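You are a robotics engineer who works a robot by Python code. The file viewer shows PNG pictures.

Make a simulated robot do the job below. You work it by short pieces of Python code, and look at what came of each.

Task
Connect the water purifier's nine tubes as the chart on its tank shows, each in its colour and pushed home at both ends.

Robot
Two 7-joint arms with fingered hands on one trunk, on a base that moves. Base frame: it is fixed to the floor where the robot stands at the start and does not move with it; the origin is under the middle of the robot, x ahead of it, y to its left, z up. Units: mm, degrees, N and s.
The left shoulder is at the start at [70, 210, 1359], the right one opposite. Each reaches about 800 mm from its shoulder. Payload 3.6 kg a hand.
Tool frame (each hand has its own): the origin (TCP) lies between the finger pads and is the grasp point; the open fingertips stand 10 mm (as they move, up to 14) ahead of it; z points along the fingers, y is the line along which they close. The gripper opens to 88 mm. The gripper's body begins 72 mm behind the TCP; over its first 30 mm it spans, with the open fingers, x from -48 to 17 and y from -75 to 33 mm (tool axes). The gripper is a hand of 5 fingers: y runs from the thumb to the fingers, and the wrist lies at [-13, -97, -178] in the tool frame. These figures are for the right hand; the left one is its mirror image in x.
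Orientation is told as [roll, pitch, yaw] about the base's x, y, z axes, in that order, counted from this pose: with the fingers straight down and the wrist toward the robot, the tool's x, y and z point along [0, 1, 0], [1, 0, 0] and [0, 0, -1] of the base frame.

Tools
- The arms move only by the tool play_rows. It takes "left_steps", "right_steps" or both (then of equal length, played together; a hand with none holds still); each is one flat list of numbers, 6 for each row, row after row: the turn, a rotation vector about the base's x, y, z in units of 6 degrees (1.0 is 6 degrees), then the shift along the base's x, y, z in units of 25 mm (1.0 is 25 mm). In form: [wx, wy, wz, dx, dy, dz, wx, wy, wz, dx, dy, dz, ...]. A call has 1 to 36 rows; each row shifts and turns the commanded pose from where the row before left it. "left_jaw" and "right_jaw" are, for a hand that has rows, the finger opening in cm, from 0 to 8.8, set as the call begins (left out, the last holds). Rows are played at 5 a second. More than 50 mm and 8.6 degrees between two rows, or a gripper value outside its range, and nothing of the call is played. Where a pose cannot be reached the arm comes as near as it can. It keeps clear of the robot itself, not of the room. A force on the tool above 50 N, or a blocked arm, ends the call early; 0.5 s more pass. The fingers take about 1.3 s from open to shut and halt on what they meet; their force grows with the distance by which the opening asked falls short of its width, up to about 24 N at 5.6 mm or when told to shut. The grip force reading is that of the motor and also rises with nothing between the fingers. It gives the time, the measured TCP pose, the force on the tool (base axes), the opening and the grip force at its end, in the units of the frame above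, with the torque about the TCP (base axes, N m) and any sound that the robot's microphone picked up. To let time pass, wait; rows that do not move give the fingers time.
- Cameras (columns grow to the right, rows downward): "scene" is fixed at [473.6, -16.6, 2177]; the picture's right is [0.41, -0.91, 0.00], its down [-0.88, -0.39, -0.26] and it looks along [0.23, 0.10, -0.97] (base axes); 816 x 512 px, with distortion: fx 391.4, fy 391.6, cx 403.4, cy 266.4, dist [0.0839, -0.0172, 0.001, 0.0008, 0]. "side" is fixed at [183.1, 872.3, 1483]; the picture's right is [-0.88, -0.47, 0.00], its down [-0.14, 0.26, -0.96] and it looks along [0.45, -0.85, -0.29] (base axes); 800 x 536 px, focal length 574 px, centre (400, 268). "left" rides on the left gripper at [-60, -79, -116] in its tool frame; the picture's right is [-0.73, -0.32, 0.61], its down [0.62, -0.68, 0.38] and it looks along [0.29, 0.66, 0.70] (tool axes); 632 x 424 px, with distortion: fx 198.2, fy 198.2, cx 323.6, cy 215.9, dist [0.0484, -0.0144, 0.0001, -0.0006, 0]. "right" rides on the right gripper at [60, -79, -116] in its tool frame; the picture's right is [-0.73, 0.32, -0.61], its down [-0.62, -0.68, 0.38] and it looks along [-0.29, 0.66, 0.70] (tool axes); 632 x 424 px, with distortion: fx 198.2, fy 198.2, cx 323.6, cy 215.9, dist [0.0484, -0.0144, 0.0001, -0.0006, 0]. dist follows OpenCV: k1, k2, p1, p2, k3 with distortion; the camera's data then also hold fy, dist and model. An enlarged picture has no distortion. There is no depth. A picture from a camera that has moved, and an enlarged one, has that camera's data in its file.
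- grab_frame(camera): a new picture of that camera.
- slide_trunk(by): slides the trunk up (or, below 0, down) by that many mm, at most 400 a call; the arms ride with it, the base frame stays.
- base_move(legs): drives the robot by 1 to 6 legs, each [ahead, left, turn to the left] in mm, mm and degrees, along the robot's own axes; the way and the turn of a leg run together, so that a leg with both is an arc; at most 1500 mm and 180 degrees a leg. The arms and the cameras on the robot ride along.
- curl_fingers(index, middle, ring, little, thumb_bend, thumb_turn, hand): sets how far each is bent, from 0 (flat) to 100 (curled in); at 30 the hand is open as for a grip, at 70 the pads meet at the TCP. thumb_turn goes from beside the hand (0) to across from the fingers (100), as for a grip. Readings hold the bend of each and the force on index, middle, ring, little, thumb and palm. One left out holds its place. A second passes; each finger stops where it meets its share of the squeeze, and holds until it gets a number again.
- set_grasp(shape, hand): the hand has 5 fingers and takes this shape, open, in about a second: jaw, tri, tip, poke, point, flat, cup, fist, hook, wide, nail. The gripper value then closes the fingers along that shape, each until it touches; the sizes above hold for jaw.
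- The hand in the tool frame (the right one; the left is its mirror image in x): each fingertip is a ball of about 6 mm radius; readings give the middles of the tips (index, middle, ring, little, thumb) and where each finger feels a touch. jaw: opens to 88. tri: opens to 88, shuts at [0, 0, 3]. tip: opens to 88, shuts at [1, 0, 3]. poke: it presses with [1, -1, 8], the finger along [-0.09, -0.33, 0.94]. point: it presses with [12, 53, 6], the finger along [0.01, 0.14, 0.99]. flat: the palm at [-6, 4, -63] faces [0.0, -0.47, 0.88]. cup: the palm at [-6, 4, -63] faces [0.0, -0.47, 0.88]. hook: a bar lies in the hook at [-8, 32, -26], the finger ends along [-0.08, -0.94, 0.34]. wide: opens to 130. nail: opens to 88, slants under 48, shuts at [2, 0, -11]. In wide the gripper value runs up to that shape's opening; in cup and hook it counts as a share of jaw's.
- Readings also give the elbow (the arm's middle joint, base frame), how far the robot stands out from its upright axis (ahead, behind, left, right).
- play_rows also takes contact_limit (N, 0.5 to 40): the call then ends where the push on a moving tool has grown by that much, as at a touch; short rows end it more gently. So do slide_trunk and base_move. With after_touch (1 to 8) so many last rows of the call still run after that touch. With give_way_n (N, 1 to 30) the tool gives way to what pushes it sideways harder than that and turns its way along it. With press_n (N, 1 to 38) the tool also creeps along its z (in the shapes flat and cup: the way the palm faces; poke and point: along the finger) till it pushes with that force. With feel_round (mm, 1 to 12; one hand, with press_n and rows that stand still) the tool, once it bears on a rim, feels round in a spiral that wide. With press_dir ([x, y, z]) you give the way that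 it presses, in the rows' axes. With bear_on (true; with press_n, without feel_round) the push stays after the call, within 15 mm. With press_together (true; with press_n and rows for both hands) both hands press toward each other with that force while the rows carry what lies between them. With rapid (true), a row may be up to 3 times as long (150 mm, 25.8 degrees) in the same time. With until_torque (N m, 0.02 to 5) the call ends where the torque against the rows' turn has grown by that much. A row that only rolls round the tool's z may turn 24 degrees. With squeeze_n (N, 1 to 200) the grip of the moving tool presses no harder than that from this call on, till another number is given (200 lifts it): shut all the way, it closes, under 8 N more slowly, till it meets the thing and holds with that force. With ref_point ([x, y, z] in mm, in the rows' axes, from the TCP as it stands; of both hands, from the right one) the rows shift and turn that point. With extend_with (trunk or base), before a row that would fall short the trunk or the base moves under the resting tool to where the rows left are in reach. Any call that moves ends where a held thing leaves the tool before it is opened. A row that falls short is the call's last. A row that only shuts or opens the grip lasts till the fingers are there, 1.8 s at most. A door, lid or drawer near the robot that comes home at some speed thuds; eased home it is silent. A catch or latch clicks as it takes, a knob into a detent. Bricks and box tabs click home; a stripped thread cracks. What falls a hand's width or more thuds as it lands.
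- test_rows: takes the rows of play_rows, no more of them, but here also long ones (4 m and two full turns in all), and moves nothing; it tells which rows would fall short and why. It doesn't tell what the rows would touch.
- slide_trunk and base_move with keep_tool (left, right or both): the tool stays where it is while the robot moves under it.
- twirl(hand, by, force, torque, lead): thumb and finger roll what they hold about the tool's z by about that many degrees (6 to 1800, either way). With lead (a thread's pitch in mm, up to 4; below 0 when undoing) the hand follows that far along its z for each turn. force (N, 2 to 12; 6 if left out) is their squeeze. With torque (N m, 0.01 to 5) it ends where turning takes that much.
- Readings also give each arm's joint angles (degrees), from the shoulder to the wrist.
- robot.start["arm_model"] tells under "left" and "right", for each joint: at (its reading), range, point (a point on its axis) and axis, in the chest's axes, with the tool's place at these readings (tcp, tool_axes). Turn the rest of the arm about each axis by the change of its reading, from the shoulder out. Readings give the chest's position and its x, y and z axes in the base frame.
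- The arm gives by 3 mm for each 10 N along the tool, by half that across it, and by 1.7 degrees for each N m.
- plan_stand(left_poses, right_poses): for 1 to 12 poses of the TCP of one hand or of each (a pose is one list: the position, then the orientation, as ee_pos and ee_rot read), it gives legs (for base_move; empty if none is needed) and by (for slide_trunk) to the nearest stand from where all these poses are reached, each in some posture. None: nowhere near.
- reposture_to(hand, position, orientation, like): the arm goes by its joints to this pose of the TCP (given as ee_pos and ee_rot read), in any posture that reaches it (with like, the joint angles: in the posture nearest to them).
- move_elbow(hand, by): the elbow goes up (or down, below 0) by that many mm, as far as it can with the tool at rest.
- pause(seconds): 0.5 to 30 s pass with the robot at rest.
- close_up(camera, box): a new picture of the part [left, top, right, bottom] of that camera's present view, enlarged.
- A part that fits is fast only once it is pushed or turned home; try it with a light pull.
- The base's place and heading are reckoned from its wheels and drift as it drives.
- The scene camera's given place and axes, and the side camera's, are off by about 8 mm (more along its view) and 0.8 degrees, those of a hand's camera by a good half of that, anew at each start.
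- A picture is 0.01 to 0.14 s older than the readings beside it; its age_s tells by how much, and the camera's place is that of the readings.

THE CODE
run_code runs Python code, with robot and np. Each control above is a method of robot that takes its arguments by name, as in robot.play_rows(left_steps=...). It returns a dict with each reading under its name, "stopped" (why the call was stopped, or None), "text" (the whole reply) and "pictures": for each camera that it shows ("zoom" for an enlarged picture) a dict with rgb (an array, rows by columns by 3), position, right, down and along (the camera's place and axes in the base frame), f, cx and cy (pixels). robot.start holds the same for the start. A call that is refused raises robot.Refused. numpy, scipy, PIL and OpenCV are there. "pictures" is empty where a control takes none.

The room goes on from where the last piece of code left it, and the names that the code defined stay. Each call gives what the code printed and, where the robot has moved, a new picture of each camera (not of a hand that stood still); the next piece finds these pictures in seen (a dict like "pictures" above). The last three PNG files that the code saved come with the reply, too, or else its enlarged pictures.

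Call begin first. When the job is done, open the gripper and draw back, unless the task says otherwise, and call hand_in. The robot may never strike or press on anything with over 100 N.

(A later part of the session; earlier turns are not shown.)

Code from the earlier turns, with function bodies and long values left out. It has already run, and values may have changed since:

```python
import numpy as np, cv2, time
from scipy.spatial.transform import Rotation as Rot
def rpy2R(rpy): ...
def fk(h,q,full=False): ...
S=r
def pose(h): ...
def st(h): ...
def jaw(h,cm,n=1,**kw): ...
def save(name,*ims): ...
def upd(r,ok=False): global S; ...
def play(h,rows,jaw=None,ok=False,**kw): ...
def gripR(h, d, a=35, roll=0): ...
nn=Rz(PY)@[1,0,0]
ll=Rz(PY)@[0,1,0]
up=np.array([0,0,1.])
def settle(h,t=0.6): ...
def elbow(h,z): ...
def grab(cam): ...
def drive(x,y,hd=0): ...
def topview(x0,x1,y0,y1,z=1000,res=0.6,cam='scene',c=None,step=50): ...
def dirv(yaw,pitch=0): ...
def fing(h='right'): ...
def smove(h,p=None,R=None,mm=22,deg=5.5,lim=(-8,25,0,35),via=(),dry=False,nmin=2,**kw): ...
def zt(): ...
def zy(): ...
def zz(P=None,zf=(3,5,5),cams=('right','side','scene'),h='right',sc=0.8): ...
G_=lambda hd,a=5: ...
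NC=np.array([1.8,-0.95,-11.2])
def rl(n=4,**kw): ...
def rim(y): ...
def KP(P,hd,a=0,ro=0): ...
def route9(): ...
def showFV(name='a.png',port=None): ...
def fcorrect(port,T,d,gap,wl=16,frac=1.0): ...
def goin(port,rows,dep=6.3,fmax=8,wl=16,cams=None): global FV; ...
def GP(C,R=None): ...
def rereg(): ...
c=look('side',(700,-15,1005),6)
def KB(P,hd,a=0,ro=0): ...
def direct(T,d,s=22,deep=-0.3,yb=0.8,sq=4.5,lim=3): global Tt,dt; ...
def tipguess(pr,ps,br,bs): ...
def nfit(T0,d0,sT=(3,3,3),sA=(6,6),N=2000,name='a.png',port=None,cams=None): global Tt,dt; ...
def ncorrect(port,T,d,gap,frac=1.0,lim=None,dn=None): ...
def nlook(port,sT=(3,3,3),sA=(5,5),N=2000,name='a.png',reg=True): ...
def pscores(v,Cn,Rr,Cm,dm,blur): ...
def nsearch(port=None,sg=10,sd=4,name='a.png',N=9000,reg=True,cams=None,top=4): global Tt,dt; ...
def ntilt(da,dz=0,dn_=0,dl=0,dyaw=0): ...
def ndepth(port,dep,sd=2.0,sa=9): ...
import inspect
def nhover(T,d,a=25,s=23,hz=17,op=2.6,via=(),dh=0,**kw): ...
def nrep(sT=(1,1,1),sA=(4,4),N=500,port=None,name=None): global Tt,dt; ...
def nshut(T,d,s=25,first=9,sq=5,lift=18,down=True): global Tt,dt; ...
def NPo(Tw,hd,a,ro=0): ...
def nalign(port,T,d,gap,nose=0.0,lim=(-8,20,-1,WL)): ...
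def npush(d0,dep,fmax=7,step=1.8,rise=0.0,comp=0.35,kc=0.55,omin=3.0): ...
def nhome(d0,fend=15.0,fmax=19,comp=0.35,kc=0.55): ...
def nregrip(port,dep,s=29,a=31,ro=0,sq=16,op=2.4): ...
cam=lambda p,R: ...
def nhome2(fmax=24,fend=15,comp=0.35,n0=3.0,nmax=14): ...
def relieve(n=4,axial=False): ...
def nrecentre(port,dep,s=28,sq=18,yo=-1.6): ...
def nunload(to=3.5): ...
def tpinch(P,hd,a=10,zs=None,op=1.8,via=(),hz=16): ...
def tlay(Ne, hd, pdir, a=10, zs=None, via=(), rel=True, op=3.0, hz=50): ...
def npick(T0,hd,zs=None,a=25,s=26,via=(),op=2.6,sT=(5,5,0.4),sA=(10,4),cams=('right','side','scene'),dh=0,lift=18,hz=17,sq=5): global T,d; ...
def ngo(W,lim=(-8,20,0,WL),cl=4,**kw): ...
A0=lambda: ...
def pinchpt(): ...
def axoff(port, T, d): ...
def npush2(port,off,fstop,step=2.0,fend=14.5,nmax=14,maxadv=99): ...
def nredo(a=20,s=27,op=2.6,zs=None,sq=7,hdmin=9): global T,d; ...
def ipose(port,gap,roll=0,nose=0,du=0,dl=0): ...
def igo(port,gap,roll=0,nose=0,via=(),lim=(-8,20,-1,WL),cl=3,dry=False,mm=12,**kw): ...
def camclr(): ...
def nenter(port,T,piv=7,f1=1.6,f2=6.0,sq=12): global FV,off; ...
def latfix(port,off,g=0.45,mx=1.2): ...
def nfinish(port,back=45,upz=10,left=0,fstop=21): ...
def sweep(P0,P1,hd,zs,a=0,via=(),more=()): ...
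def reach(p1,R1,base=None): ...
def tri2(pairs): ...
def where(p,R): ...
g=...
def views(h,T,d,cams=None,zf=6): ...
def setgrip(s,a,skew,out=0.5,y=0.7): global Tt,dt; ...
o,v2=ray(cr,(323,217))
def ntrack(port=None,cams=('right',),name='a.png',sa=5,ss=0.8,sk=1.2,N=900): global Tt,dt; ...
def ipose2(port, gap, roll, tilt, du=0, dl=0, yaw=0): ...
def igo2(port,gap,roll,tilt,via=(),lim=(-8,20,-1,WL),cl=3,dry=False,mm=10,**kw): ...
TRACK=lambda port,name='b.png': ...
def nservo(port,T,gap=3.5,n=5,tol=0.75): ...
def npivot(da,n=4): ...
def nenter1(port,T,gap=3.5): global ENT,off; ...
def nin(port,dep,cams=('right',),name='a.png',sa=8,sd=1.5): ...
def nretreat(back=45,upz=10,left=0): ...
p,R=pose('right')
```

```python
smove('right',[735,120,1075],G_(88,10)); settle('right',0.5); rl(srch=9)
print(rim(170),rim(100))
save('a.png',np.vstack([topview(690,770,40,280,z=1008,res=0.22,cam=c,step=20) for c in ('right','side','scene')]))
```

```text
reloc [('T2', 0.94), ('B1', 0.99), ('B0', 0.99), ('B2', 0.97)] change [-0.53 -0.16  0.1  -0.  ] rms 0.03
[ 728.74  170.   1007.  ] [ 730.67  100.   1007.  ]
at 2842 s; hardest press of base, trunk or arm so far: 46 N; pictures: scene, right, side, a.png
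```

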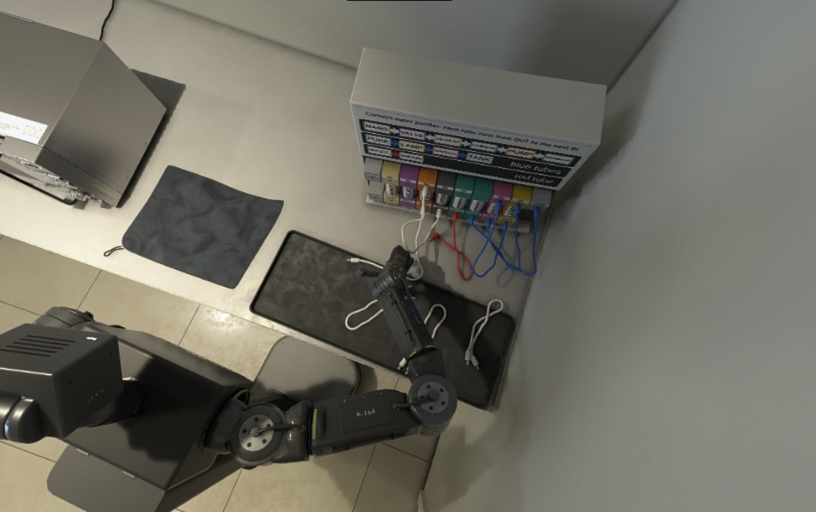

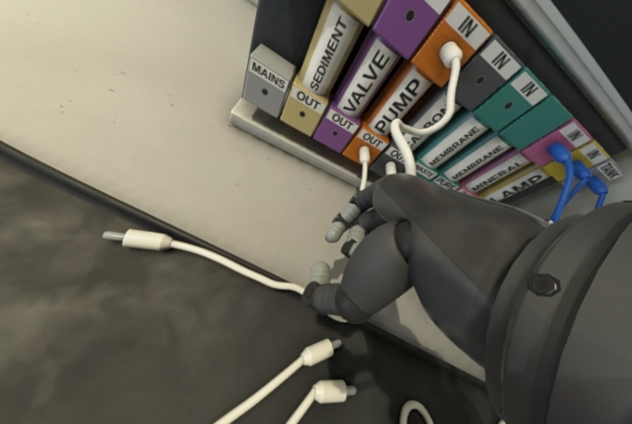

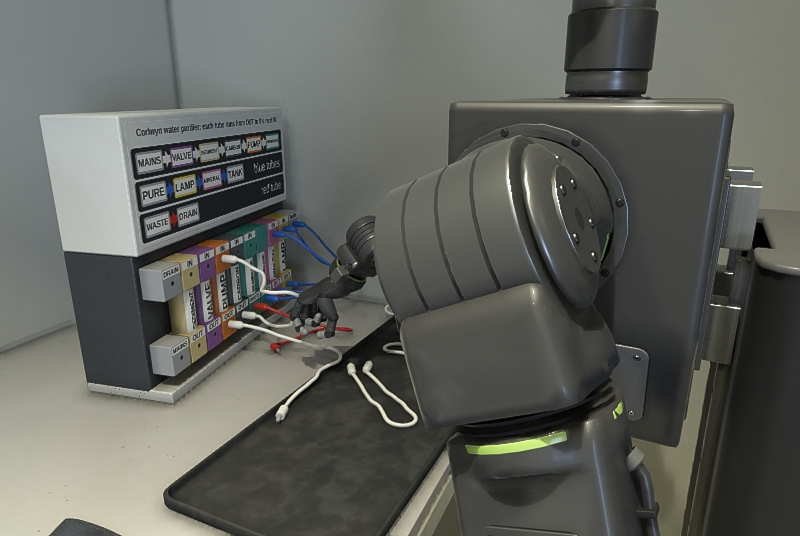

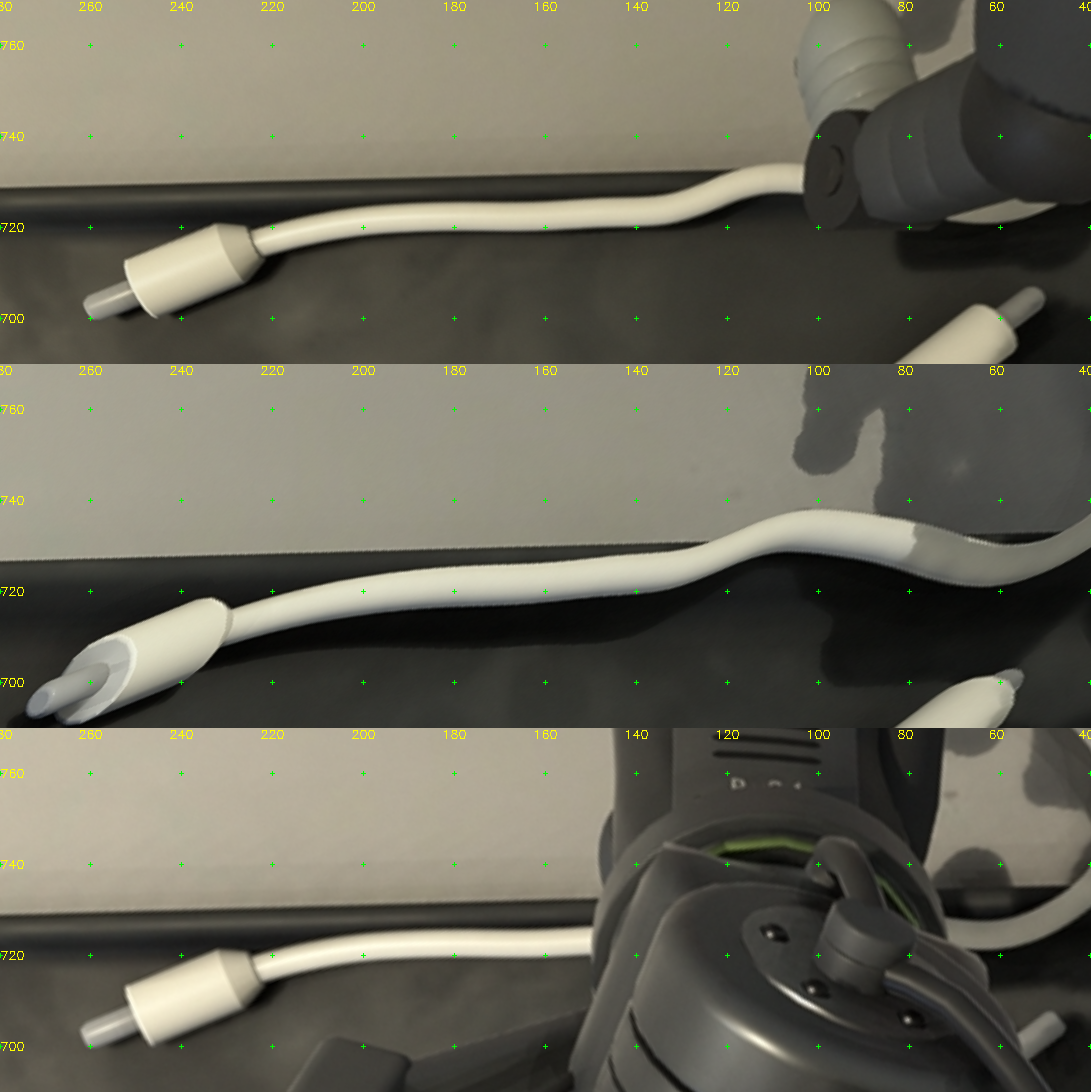

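```python
R=gripR('right',dirv(90),8,-8); P=np.array([723.5,165,1011.0])
smove('right',P-R@NC+[0,0,14],R,via=[(P-R@NC+[0,0,40],R)],jaw=1.7,contact_limit=4); e=P-(pose('right')[0]+R@NC)
play('right',[[0,0,0,e[0]/25,e[1]/25,-5/25]]+[[0,0,0,0,0,(e[2]+5)/5/25]]*5+[[0]*6]*2,contact_limit=2,ok=True); print(pose('right')[0]+R@NC-P,S['right_finger forces'])
play('right',[[0]*6]*5,0,squeeze_n=4); fing(); im=zz(P,zf=(4,6,6))
smove('right',pose('right')[0]+[0,0,35],mm=6,contact_limit=3,ok=True); settle('right',0.5); fing(); save('a.png',*im); save('b.png',*zz(P+[0,30,20],zf=(2.5,5,6)))
```

```text
[0.08 0.62 1.  ] [0.0, 0.0, 0.0, 0.0, 0.0, 0.0]
  tips [[2.5, 10.6, -9.8], [-7.1, -2.5, -46.8], [1.4, -7.6, -13.8]] touch [[0.2, 6.4, -6.6]] f [3.5, 0.0, 0.0, 0.0, 0.0, 0.1] open 5.8 grip 4.0 t 2850.7
  tips [[3.3, 9.1, -9.9], [-7.1, -2.5, -46.8], [1.4, -7.6, -13.8]] touch [] f [0.0, 0.0, 0.0, 0.1, 0.0, 0.0] open 4.7 grip 4.1 t 2853.6
at 2854 s; hardest press of base, trunk or arm so far: 46 N; pictures: scene, right, side, a.png, b.png
```

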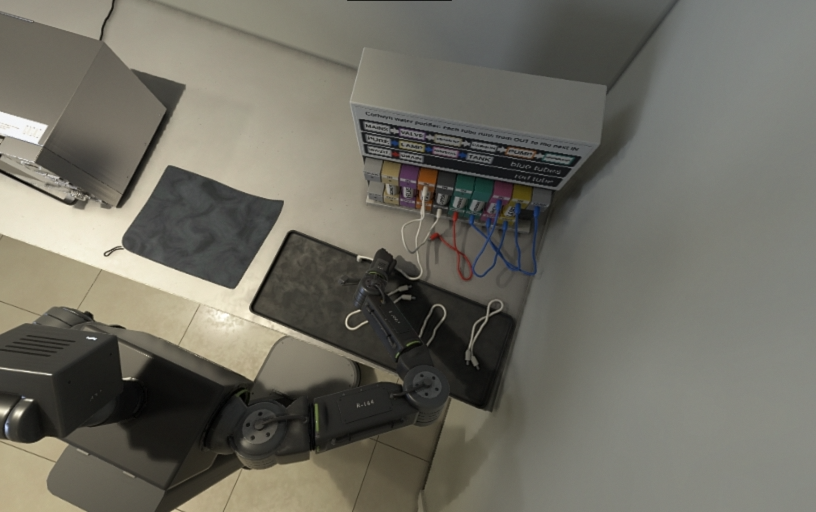

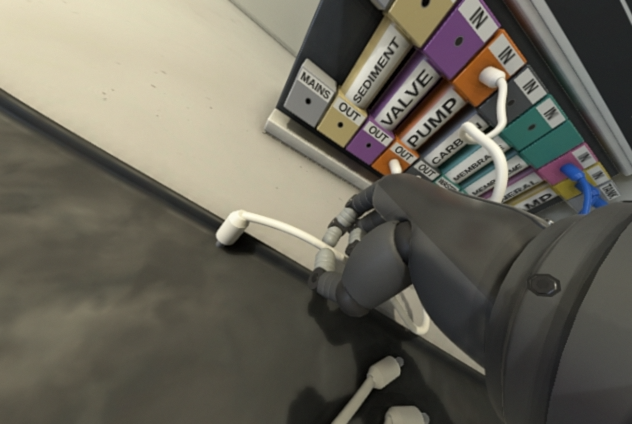

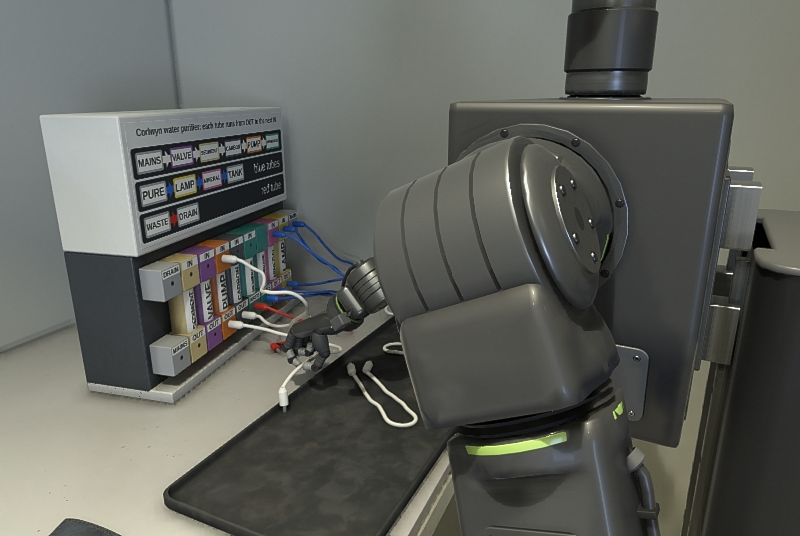

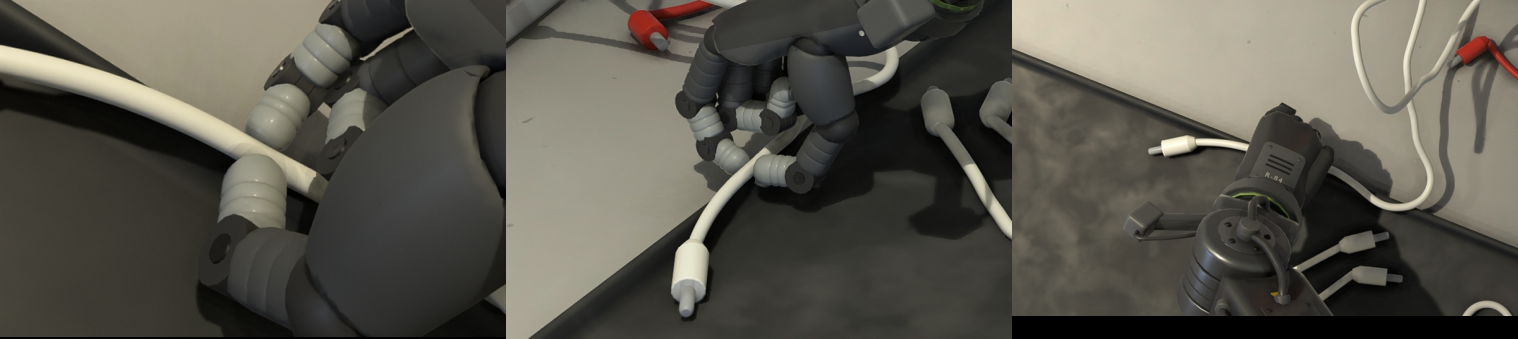

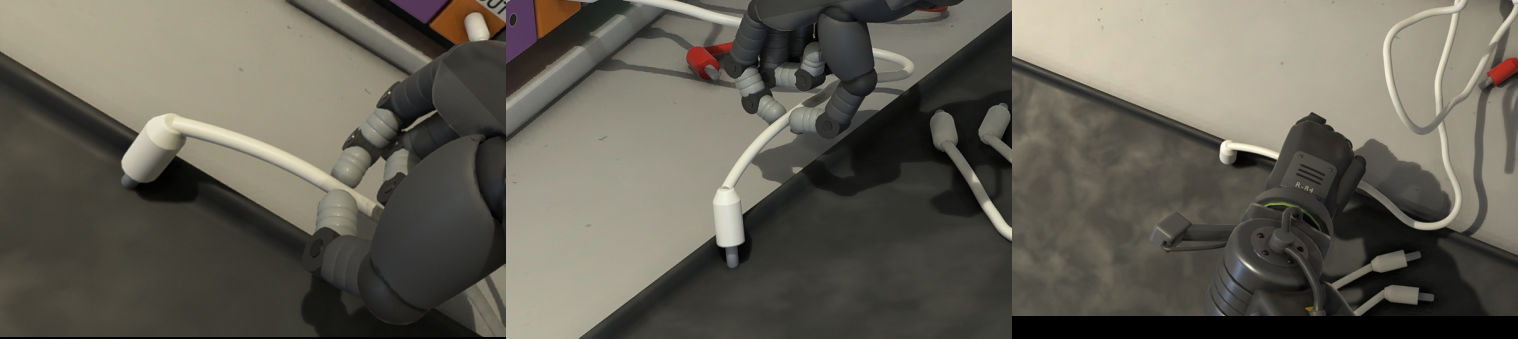

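```python
R=G_(85,8); u=dirv(80); N0=np.array([793,215,zt()]); p,R0=pose('right')
K=[N0+[0,0,80],N0+[0,0,58],N0-u*10+[0,0,50],N0-u*28+[0,0,37],N0-u*42+[0,0,21],N0-u*52+[0,0,10]]
smove('right',K[-1]-R@NC,R,via=[(p+[0,5,26],R0)]+[(k-R@NC,R) for k in K[:-1]],mm=9,contact_limit=4,ok=True); fing(); im=zz(K[-1]+u*60,zf=(1.8,4,4))
jaw('right',1.6,2); jaw('right',2.6,3); smove('right',pose('right')[0]+[-5,10,60],mm=12,contact_limit=3,ok=True); settle('right',0.5)
save('b.png',*im); save('a.png',topview(700,900,100,340,z=996,res=0.35,cam='right'))
```

```text
tips [[2.9, 10.0, -10.5], [-7.1, -2.5, -46.8], [1.4, -7.6, -13.8]] touch [[6.3, 12.0, -5.4]] f [1.2, 0.0, 0.0, 0.0, 0.1, 0.1] open 5.6 grip 4.5 t 2862.6
at 2869 s; hardest press of base, trunk or arm so far: 46 N; pictures: scene, right, side, b.png, a.png
```

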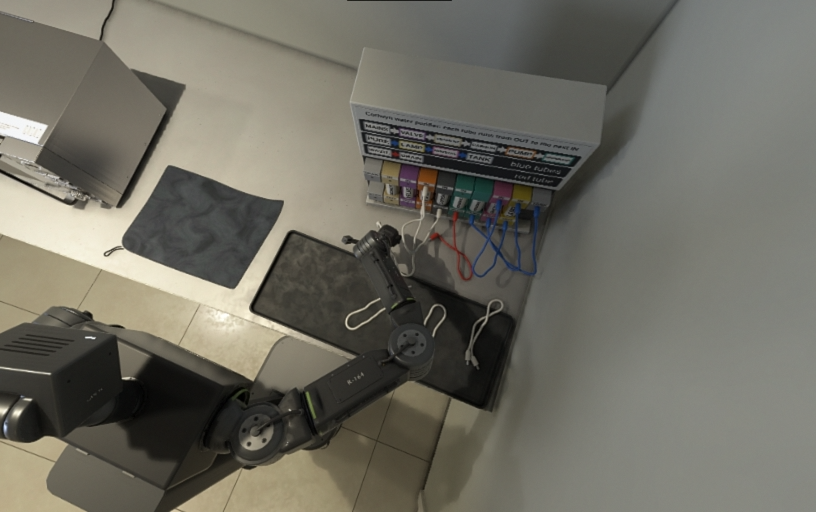

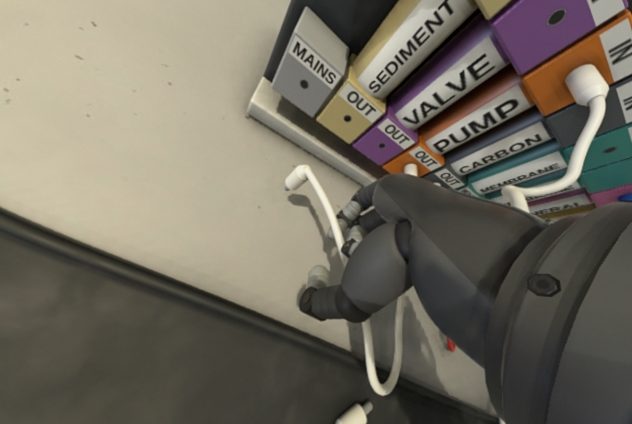

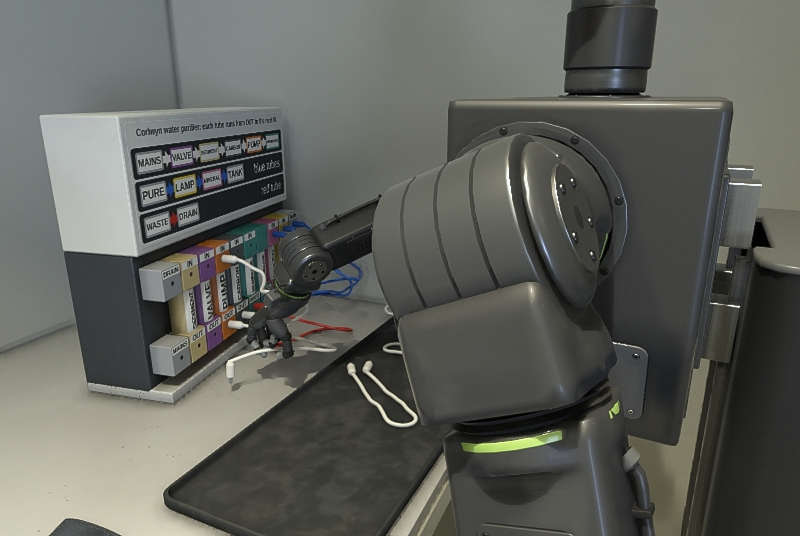

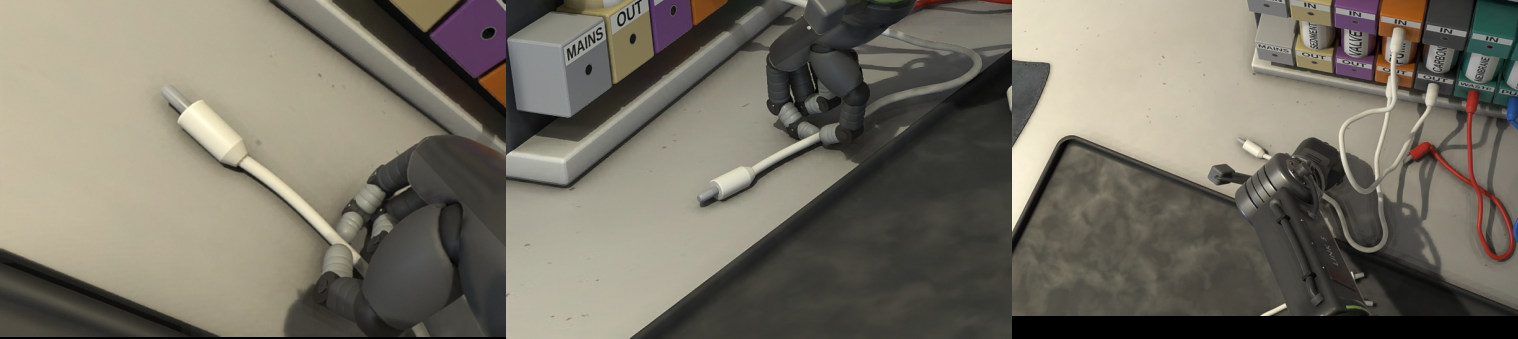

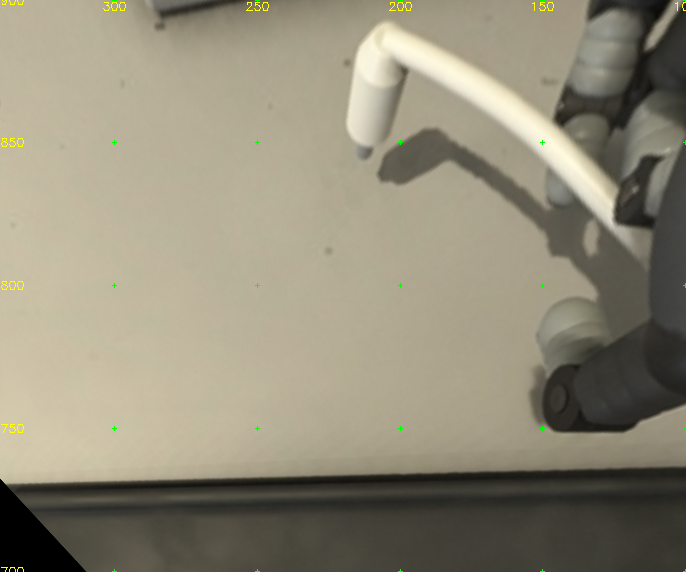

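```python
play('right',[[0]*6]*5,0,squeeze_n=5); fing()
R=G_(80,8); u=dirv(85); N0=np.array([785,225,zt()]); p,R0=pose('right')
K=[N0+[0,0,80],N0+[0,0,58],N0-u*10+[0,0,50],N0-u*28+[0,0,37],N0-u*42+[0,0,21],N0-u*52+[0,0,10]]
smove('right',K[-1]-R@NC,R,via=[(k-R@NC,R) for k in K[:-1]],mm=9,contact_limit=4,ok=True); fing()
jaw('right',1.6,2); jaw('right',4.2,4); settle('right',1.0); save('b.png',*zz(K[-1]+u*40,zf=(1.8,4,4)))
```

```text
tips [[4.8, 1.8, -10.4], [-6.6, -2.6, -42.5], [0.3, -3.9, -10.6]] touch [] f [0.0, 0.0, 0.1, 0.0, 0.1, 0.1] open 0.0 grip 4.9 t 2872.8
  tips [[4.8, 1.8, -10.4], [-6.2, -1.9, -47.1], [0.3, -3.9, -10.6]] touch [] f [0.0, 0.0, 0.0, 0.0, 0.1, 0.0] open 0.0 grip 5.4 t 2879.5
at 2884 s; hardest press of base, trunk or arm so far: 46 N; pictures: scene, right, side, b.png
```

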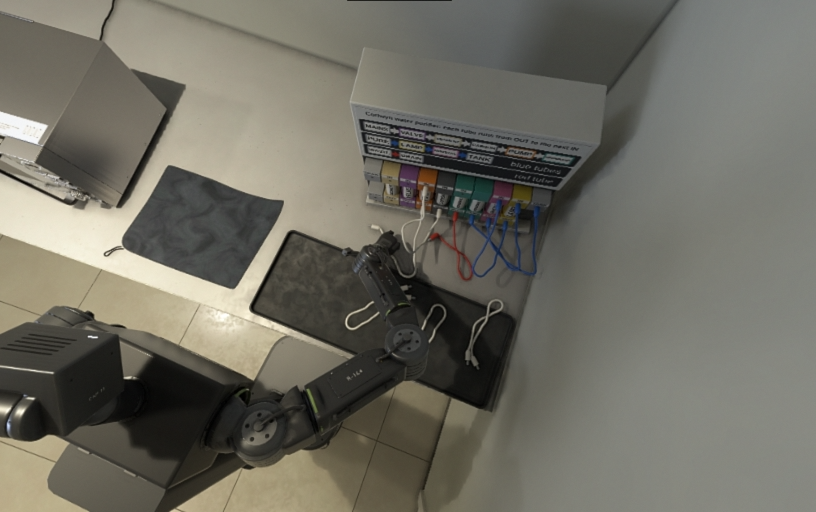

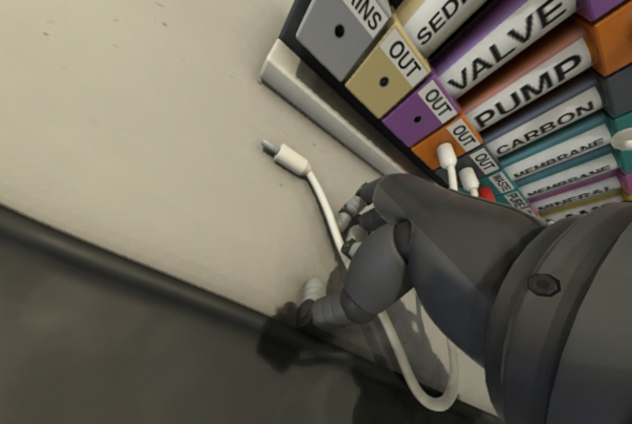

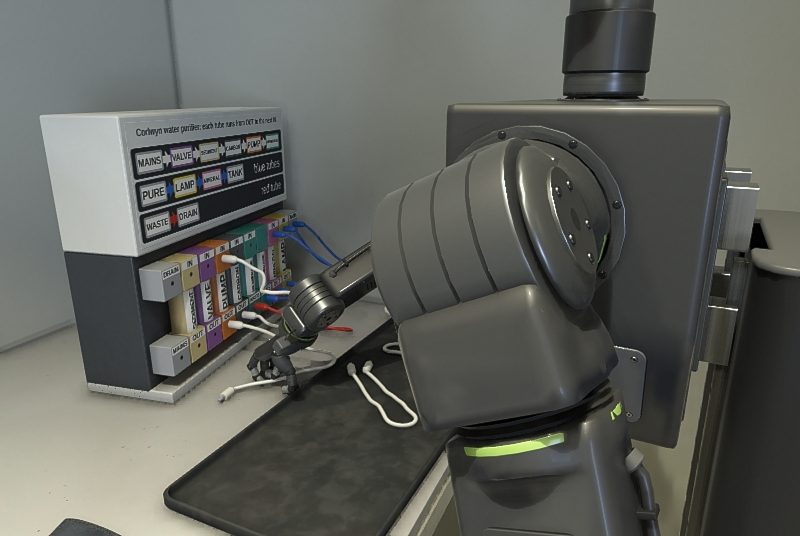

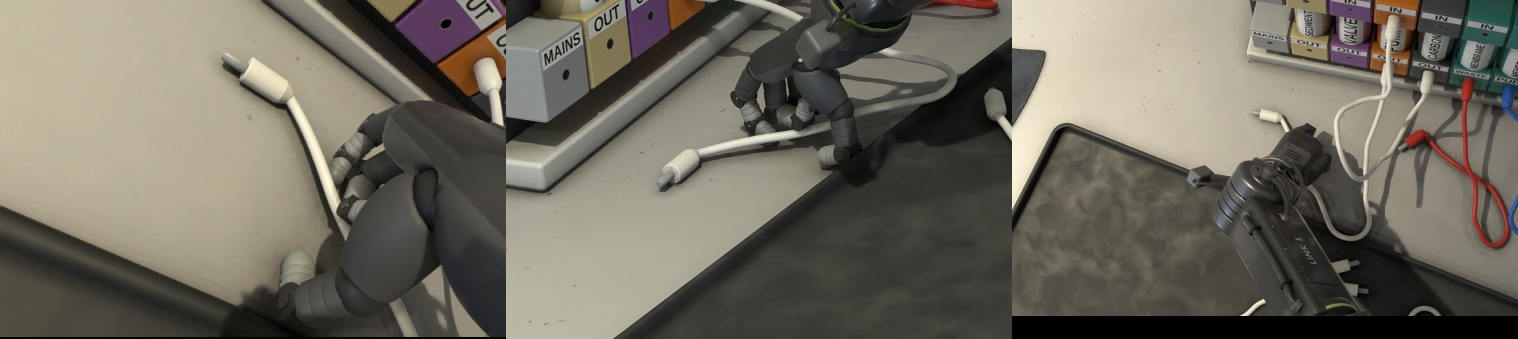

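```python
p,R=pose('right'); smove('right',p+[11,-2,1],mm=5,contact_limit=3,ok=True); im=zz(p+[30,40,0],zf=(2.5,5,5))
smove('right',p+[8,12,60],via=[(p+[13,-2,18],R)],mm=8,contact_limit=3,ok=True); settle('right',0.8); rl(srch=9)
save('b.png',*im); save('a.png',topview(720,920,100,340,z=996,res=0.35,cam='right'))
```

```text
reloc [('B0', 0.98), ('B1', 0.98), ('B2', 0.96), ('T2', 0.95)] change [ 0.54  0.23  1.68 -0.04] rms 0.05
at 2889 s; hardest press of base, trunk or arm so far: 46 N; pictures: scene, right, side, b.png, a.png
```

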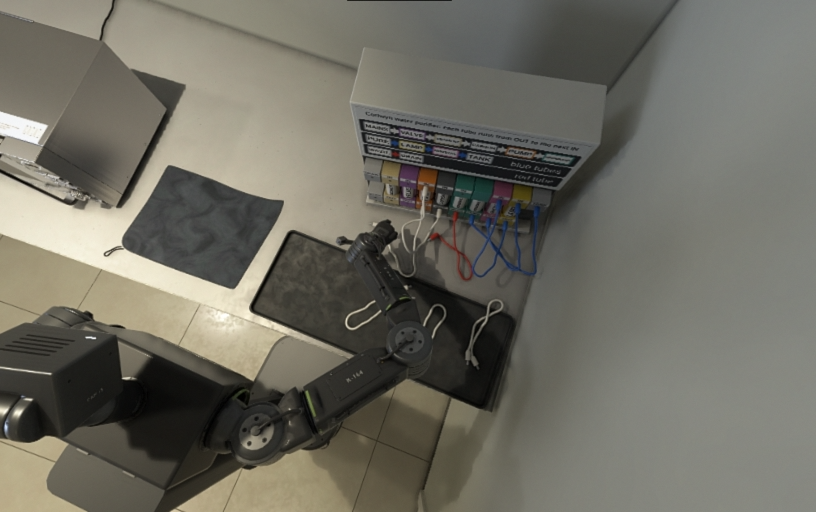

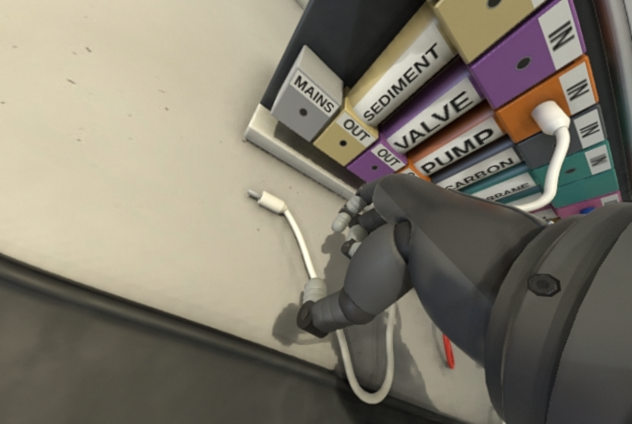

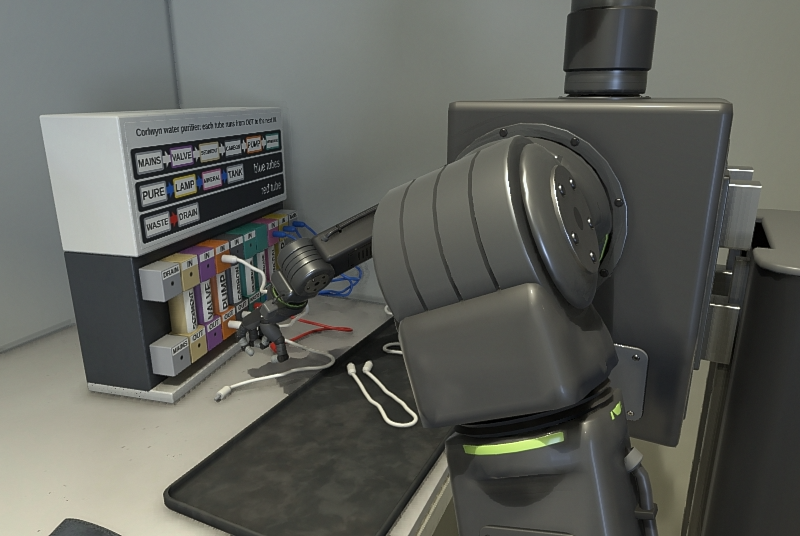

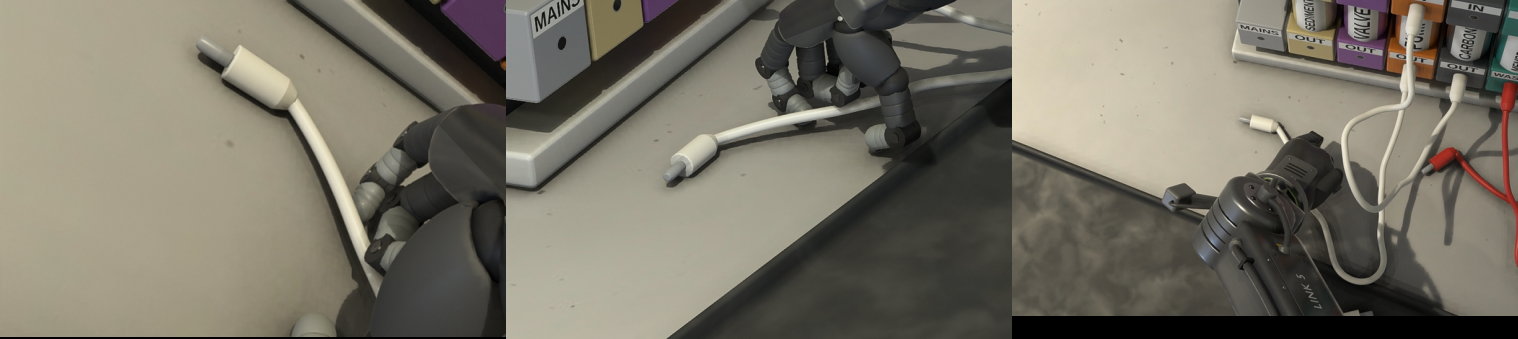

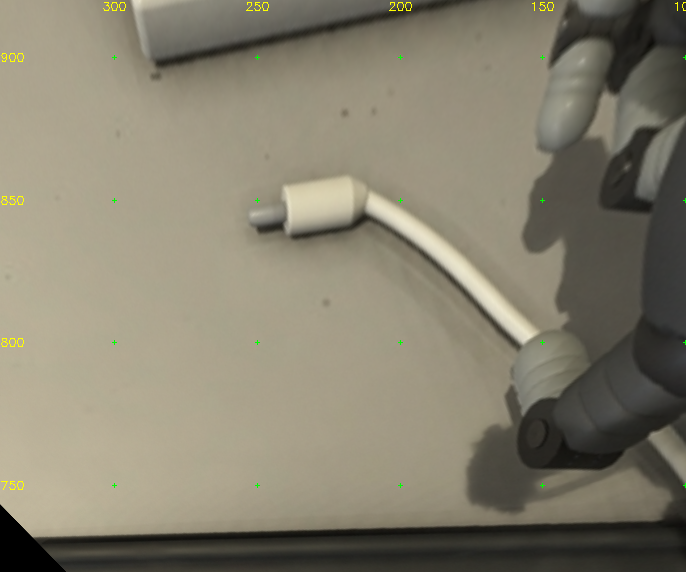

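```python
npick([844,252],98,a=20,s=26,dh=0,sq=7); st('right')
```

```text
fit T [843.06 253.01 997.23] d [-0.15  0.99 -0.02] yaw 98.5 pitch -0.9 ['right 67/75/77', 'side 47/57/69', 'scene 36/48/75']
fit T [842.66 252.7  997.59] d [-0.15  0.99 -0.01] yaw 98.5 pitch -0.8 ['right 10/16/77', 'side 61/64/69', 'scene 13/14/75']
  >> stopped in row 10 (right hand): the force on the tool changed by as much as was asked; the commanded pose now lies on the row's line, as far along as the tool got
  NC-C [-0.98  1.07 -1.8 ] touch [[-1.8, -15.9, -4.8]] [0.0, 0.0, 0.1, 0.0, 1.1, 0.0]
  tips [[2.7, 8.7, -10.9], [-8.9, -2.4, -48.9], [2.3, -12.8, -12.0]] touch [[2.9, 5.8, -10.3], [0.8, -8.9, -10.9]] f [6.7, 0.0, 0.0, 0.0, 8.1, 0.0] open 9.3 grip 7.0 t 2899.3
  tips [[2.7, 8.7, -10.9], [-8.9, -2.4, -48.9], [2.3, -12.8, -12.0]] touch [[3.0, 5.1, -10.9], [2.6, -9.2, -12.1]] f [5.4, 0.0, 0.1, 0.1, 5.3, 0.0] open 8.7 grip 6.9 t 2900.4
  t2900.4 s 27.1 out -6.0 y -3.8 a 24.8 skew 2.4 | I [  2.7   8.7 -10.9] T [  2.3 -12.8 -12. ] I 5.4 M 0.0 T 5.3 o 8.7
right t 2900.4 p [845.7, 229.7, 1000.2] rot [11.8, -0.5, 13.0] F [0.8, 0.4, 0.0] M [0.01, -0.01, 0.03] open 8.7 grip 6.9 
   q [71.2, 30.5, -102.2, 64.5, 70.9, -25.3, 37.5] elbow [536.6, 29.0, 1302.1]
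at 2900 s; hardest press of base, trunk or arm so far: 46 N; pictures: scene, right, side, b.png, a.png
```

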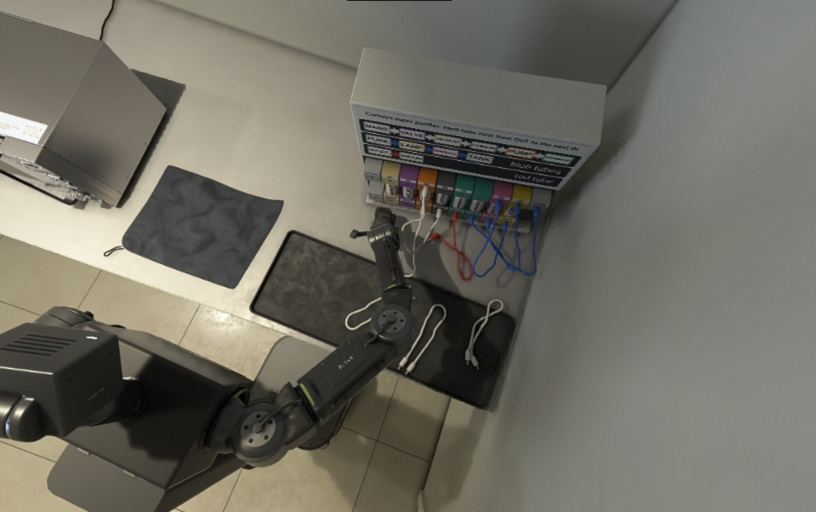

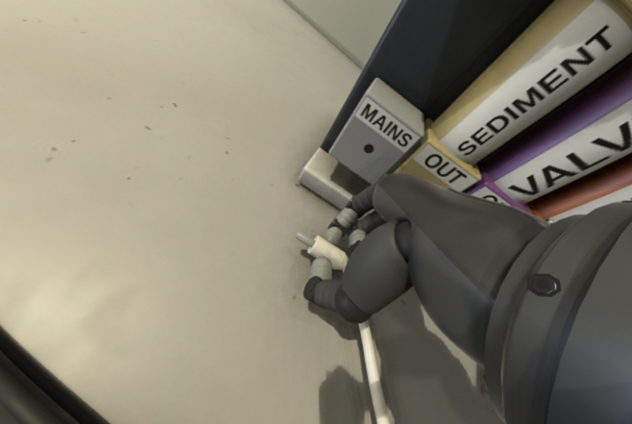

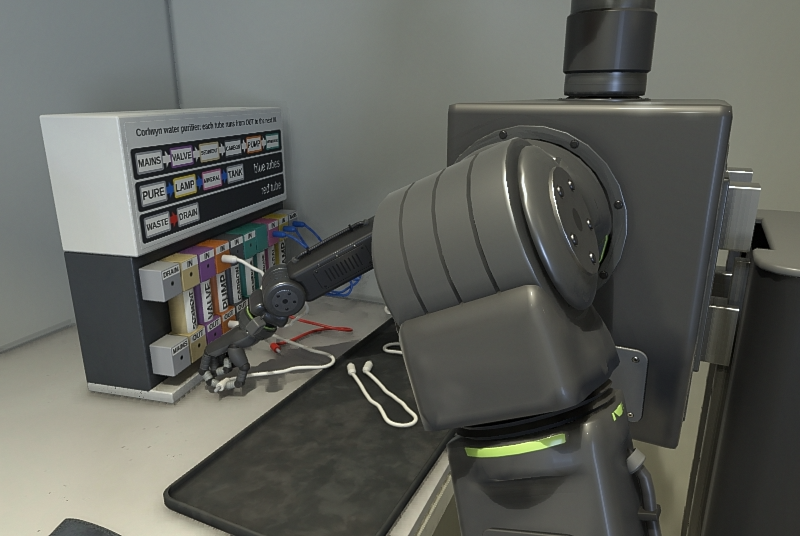

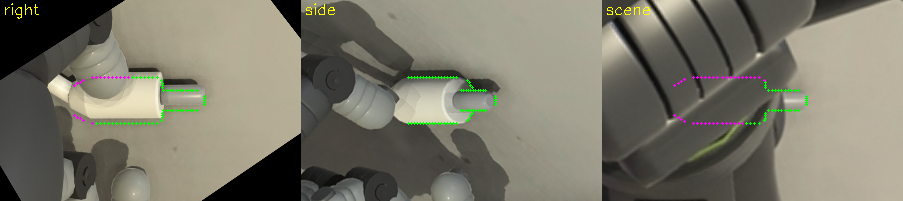

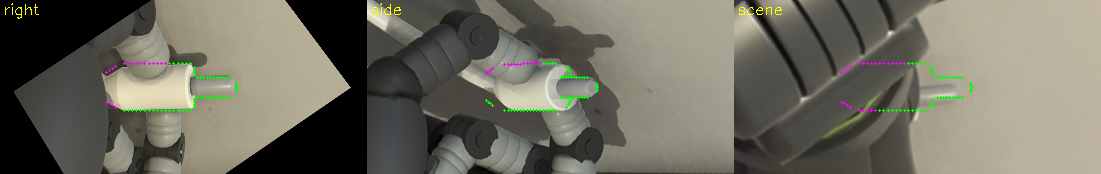

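```python
upd(robot.pause(seconds=0.5)); st('right'); p,R=pose('right'); print(R.round(3))
setgrip(26,18,2); T,d=nrep((1,1,1),(7,9),2500,name='a.png'); save('b.png',*zz(pinchpt(),zf=(5,6,6)))
```

```text
right t 2900.9 p [845.7, 229.8, 1000.5] rot [11.8, -0.5, 13.0] F [0.7, -0.2, -0.7] M [0.02, -0.01, 0.01] open 8.7 grip 7.0 
   q [71.2, 30.5, -102.2, 64.5, 70.9, -25.3, 37.5] elbow [536.6, 29.0, 1302.1]
[[-0.13  0.99 -0.05]
 [ 0.93  0.14  0.34]
 [ 0.34 -0.01 -0.94]]
  t2900.9 s 25.9 out 0.6 y 1.2 a 14.9 skew -7.3 | I [  2.7   8.7 -10.9] T [  2.3 -12.8 -12. ] I 5.4 M 0.1 T 5.3 o 8.7
at 2901 s; hardest press of base, trunk or arm so far: 46 N; pictures: scene, side, a.png, b.png
```

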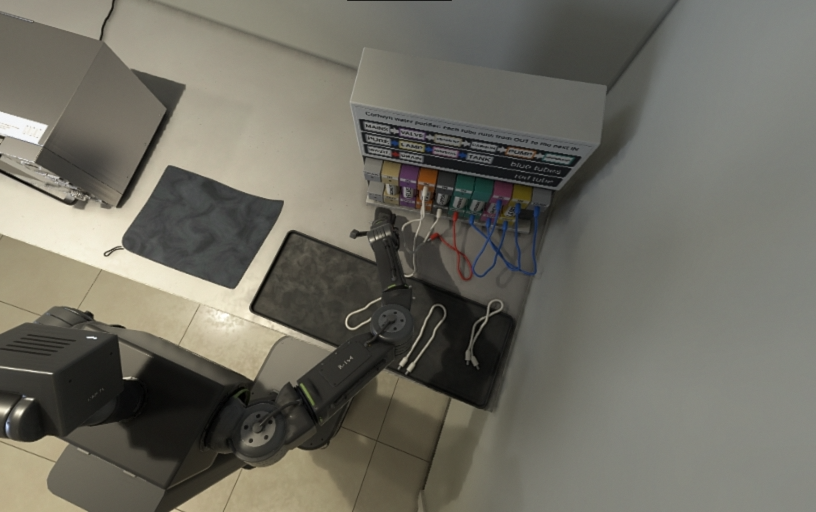

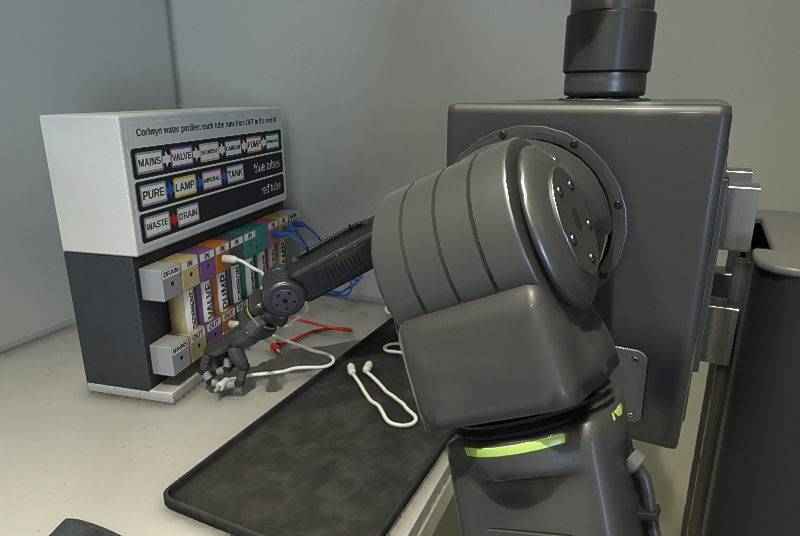

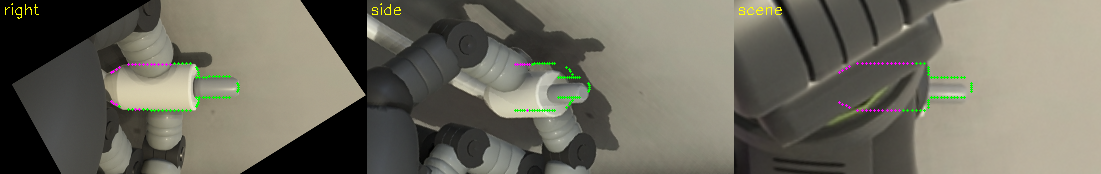

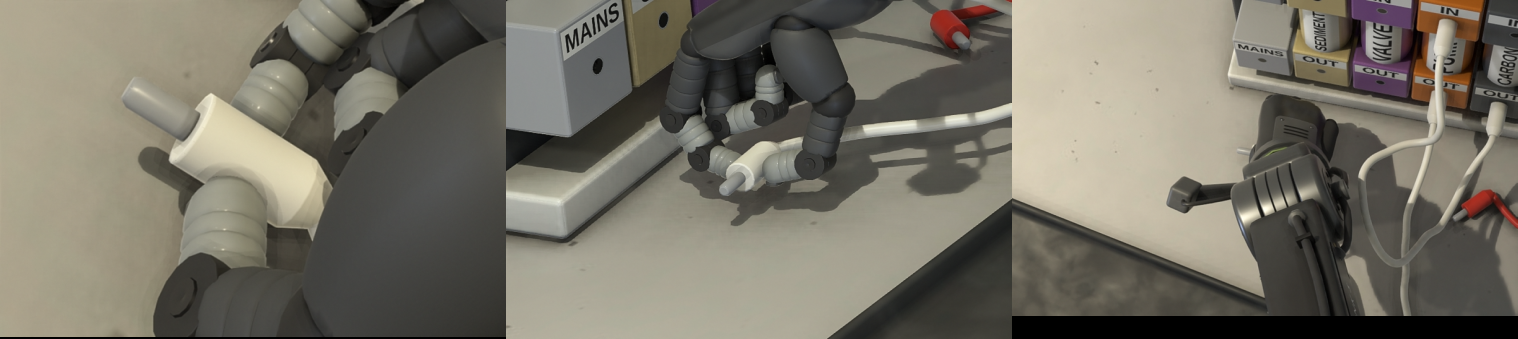

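```python
print(S['right_ee_rot']); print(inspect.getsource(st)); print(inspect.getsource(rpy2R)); print(rpy2R(S['right_ee_rot']).round(3)); 
c=np.array(S['chest position']); Rb=np.array(S['chest axes']).T; o=fk('right',np.array(S['right_joint angles']),True); print(Rb@o[0]+c, (Rb@o[1]).round(3))
g=grab('right'); print(g['position'],g['along'],pose('right')[1]@np.array([-0.29,0.66,0.70]))
```

```text
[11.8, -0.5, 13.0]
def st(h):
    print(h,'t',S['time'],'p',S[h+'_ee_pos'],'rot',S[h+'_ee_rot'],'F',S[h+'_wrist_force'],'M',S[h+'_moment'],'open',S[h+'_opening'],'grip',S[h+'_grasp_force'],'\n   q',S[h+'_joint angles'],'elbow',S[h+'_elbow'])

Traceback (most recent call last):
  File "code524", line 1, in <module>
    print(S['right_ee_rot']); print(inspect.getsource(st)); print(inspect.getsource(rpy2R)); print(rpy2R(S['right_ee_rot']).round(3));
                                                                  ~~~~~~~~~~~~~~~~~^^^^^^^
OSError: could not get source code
at 2901 s; hardest press of base, trunk or arm so far: 46 N; pictures: none, as the robot has not moved
```

```python
print(rpy2R(S['right_ee_rot']).round(3)); 
B0_=np.array([[0,1,0],[1,0,0],[0,0,-1.]]).T
print((Rot.from_euler('xyz',S['right_ee_rot'],degrees=True).as_matrix()@B0_).round(3)); print(rpy2R([20,0,8]).round(3)); print(rpy2R([10,0,-5]).round(3)); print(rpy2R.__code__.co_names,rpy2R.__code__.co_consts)
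c=np.array(S['chest position']); Rb=np.array(S['chest axes']).T; o=fk('right',np.array(S['right_joint angles']),True); print(Rb@o[0]+c, (Rb@o[1]).round(3))
g=robot.grab_frame(camera='right')['pictures']['right']; print(g['position'],g['along'],pose('right')[1]@np.array([-0.29,0.66,0.70]))
```

```text
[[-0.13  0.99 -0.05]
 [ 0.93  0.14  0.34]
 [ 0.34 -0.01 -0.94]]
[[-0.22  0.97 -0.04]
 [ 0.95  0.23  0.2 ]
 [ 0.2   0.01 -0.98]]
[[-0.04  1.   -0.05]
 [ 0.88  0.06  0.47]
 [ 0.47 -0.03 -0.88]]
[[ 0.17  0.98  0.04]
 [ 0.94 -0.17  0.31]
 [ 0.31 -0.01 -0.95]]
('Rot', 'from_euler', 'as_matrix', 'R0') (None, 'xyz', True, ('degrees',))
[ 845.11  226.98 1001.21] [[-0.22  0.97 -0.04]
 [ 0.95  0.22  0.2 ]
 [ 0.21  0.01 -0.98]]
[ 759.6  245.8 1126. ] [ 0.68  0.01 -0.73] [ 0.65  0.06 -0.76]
at 2901 s; hardest press of base, trunk or arm so far: 46 N; pictures: none, as the robot has not moved
```

```python
R0=np.array([[0,1,0],[1,0,0],[0,0,-1.]])
def rpy2R(r,_B=np.array([[0,1,0],[1,0,0],[0,0,-1.]])): return Rot.from_euler('xyz',r,degrees=True).as_matrix()@_B
import types,dis
def gl(code):
    s={i.argval for i in dis.get_instructions(code) if i.opname=='LOAD_GLOBAL'}
    for c_ in code.co_consts:
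        if isinstance(c_,types.CodeType): s|=gl(c_)
    return s
mine='P R p e T d u N0 K im W V P8 off dep res ims g cam c0 c1 p1 R1 cr cs_ o v v1 v2 npl d1 O er a_ b_ nm cz base ro ns k f i0 i1 p0 m C Tn dn_ im1 im2 c Rb ft r q gap R0 reach where sweep views A0'.split()
use={}
for n_,f_ in list(globals().items()):
    if isinstance(f_,types.FunctionType) and f_.__globals__ is globals():
        for x_ in gl(f_.__code__)&set(mine): use.setdefault(x_,[]).append(n_)
print(use)
setgrip(26,12,0); T,d=nrep((1,1,1),(7,9),2500,name='a.png')
```

```text
{'R0': ['R2rpy'], 'views': ['inhand', 'locate', 'depth', 'seen_depth', 'falign', 'nfit', 'ndepth', 'ntrack', 'nin'], 'C': ['mid'], 'T': ['nredo', 'npick'], 'A0': ['nredo', 'ngo', 'ntrack'], 'd': ['nredo', 'npick'], 'off': ['nenter', 'nfinish', 'nenter1'], 'where': ['igo2']}
  t2900.9 s 25.4 out -6.8 y -4.1 a 18.4 skew 9.3 | I [  2.7   8.7 -10.9] T [  2.3 -12.8 -12. ] I 5.4 M 0.1 T 5.3 o 8.7
at 2901 s; hardest press of base, trunk or arm so far: 46 N; pictures: a.png
```

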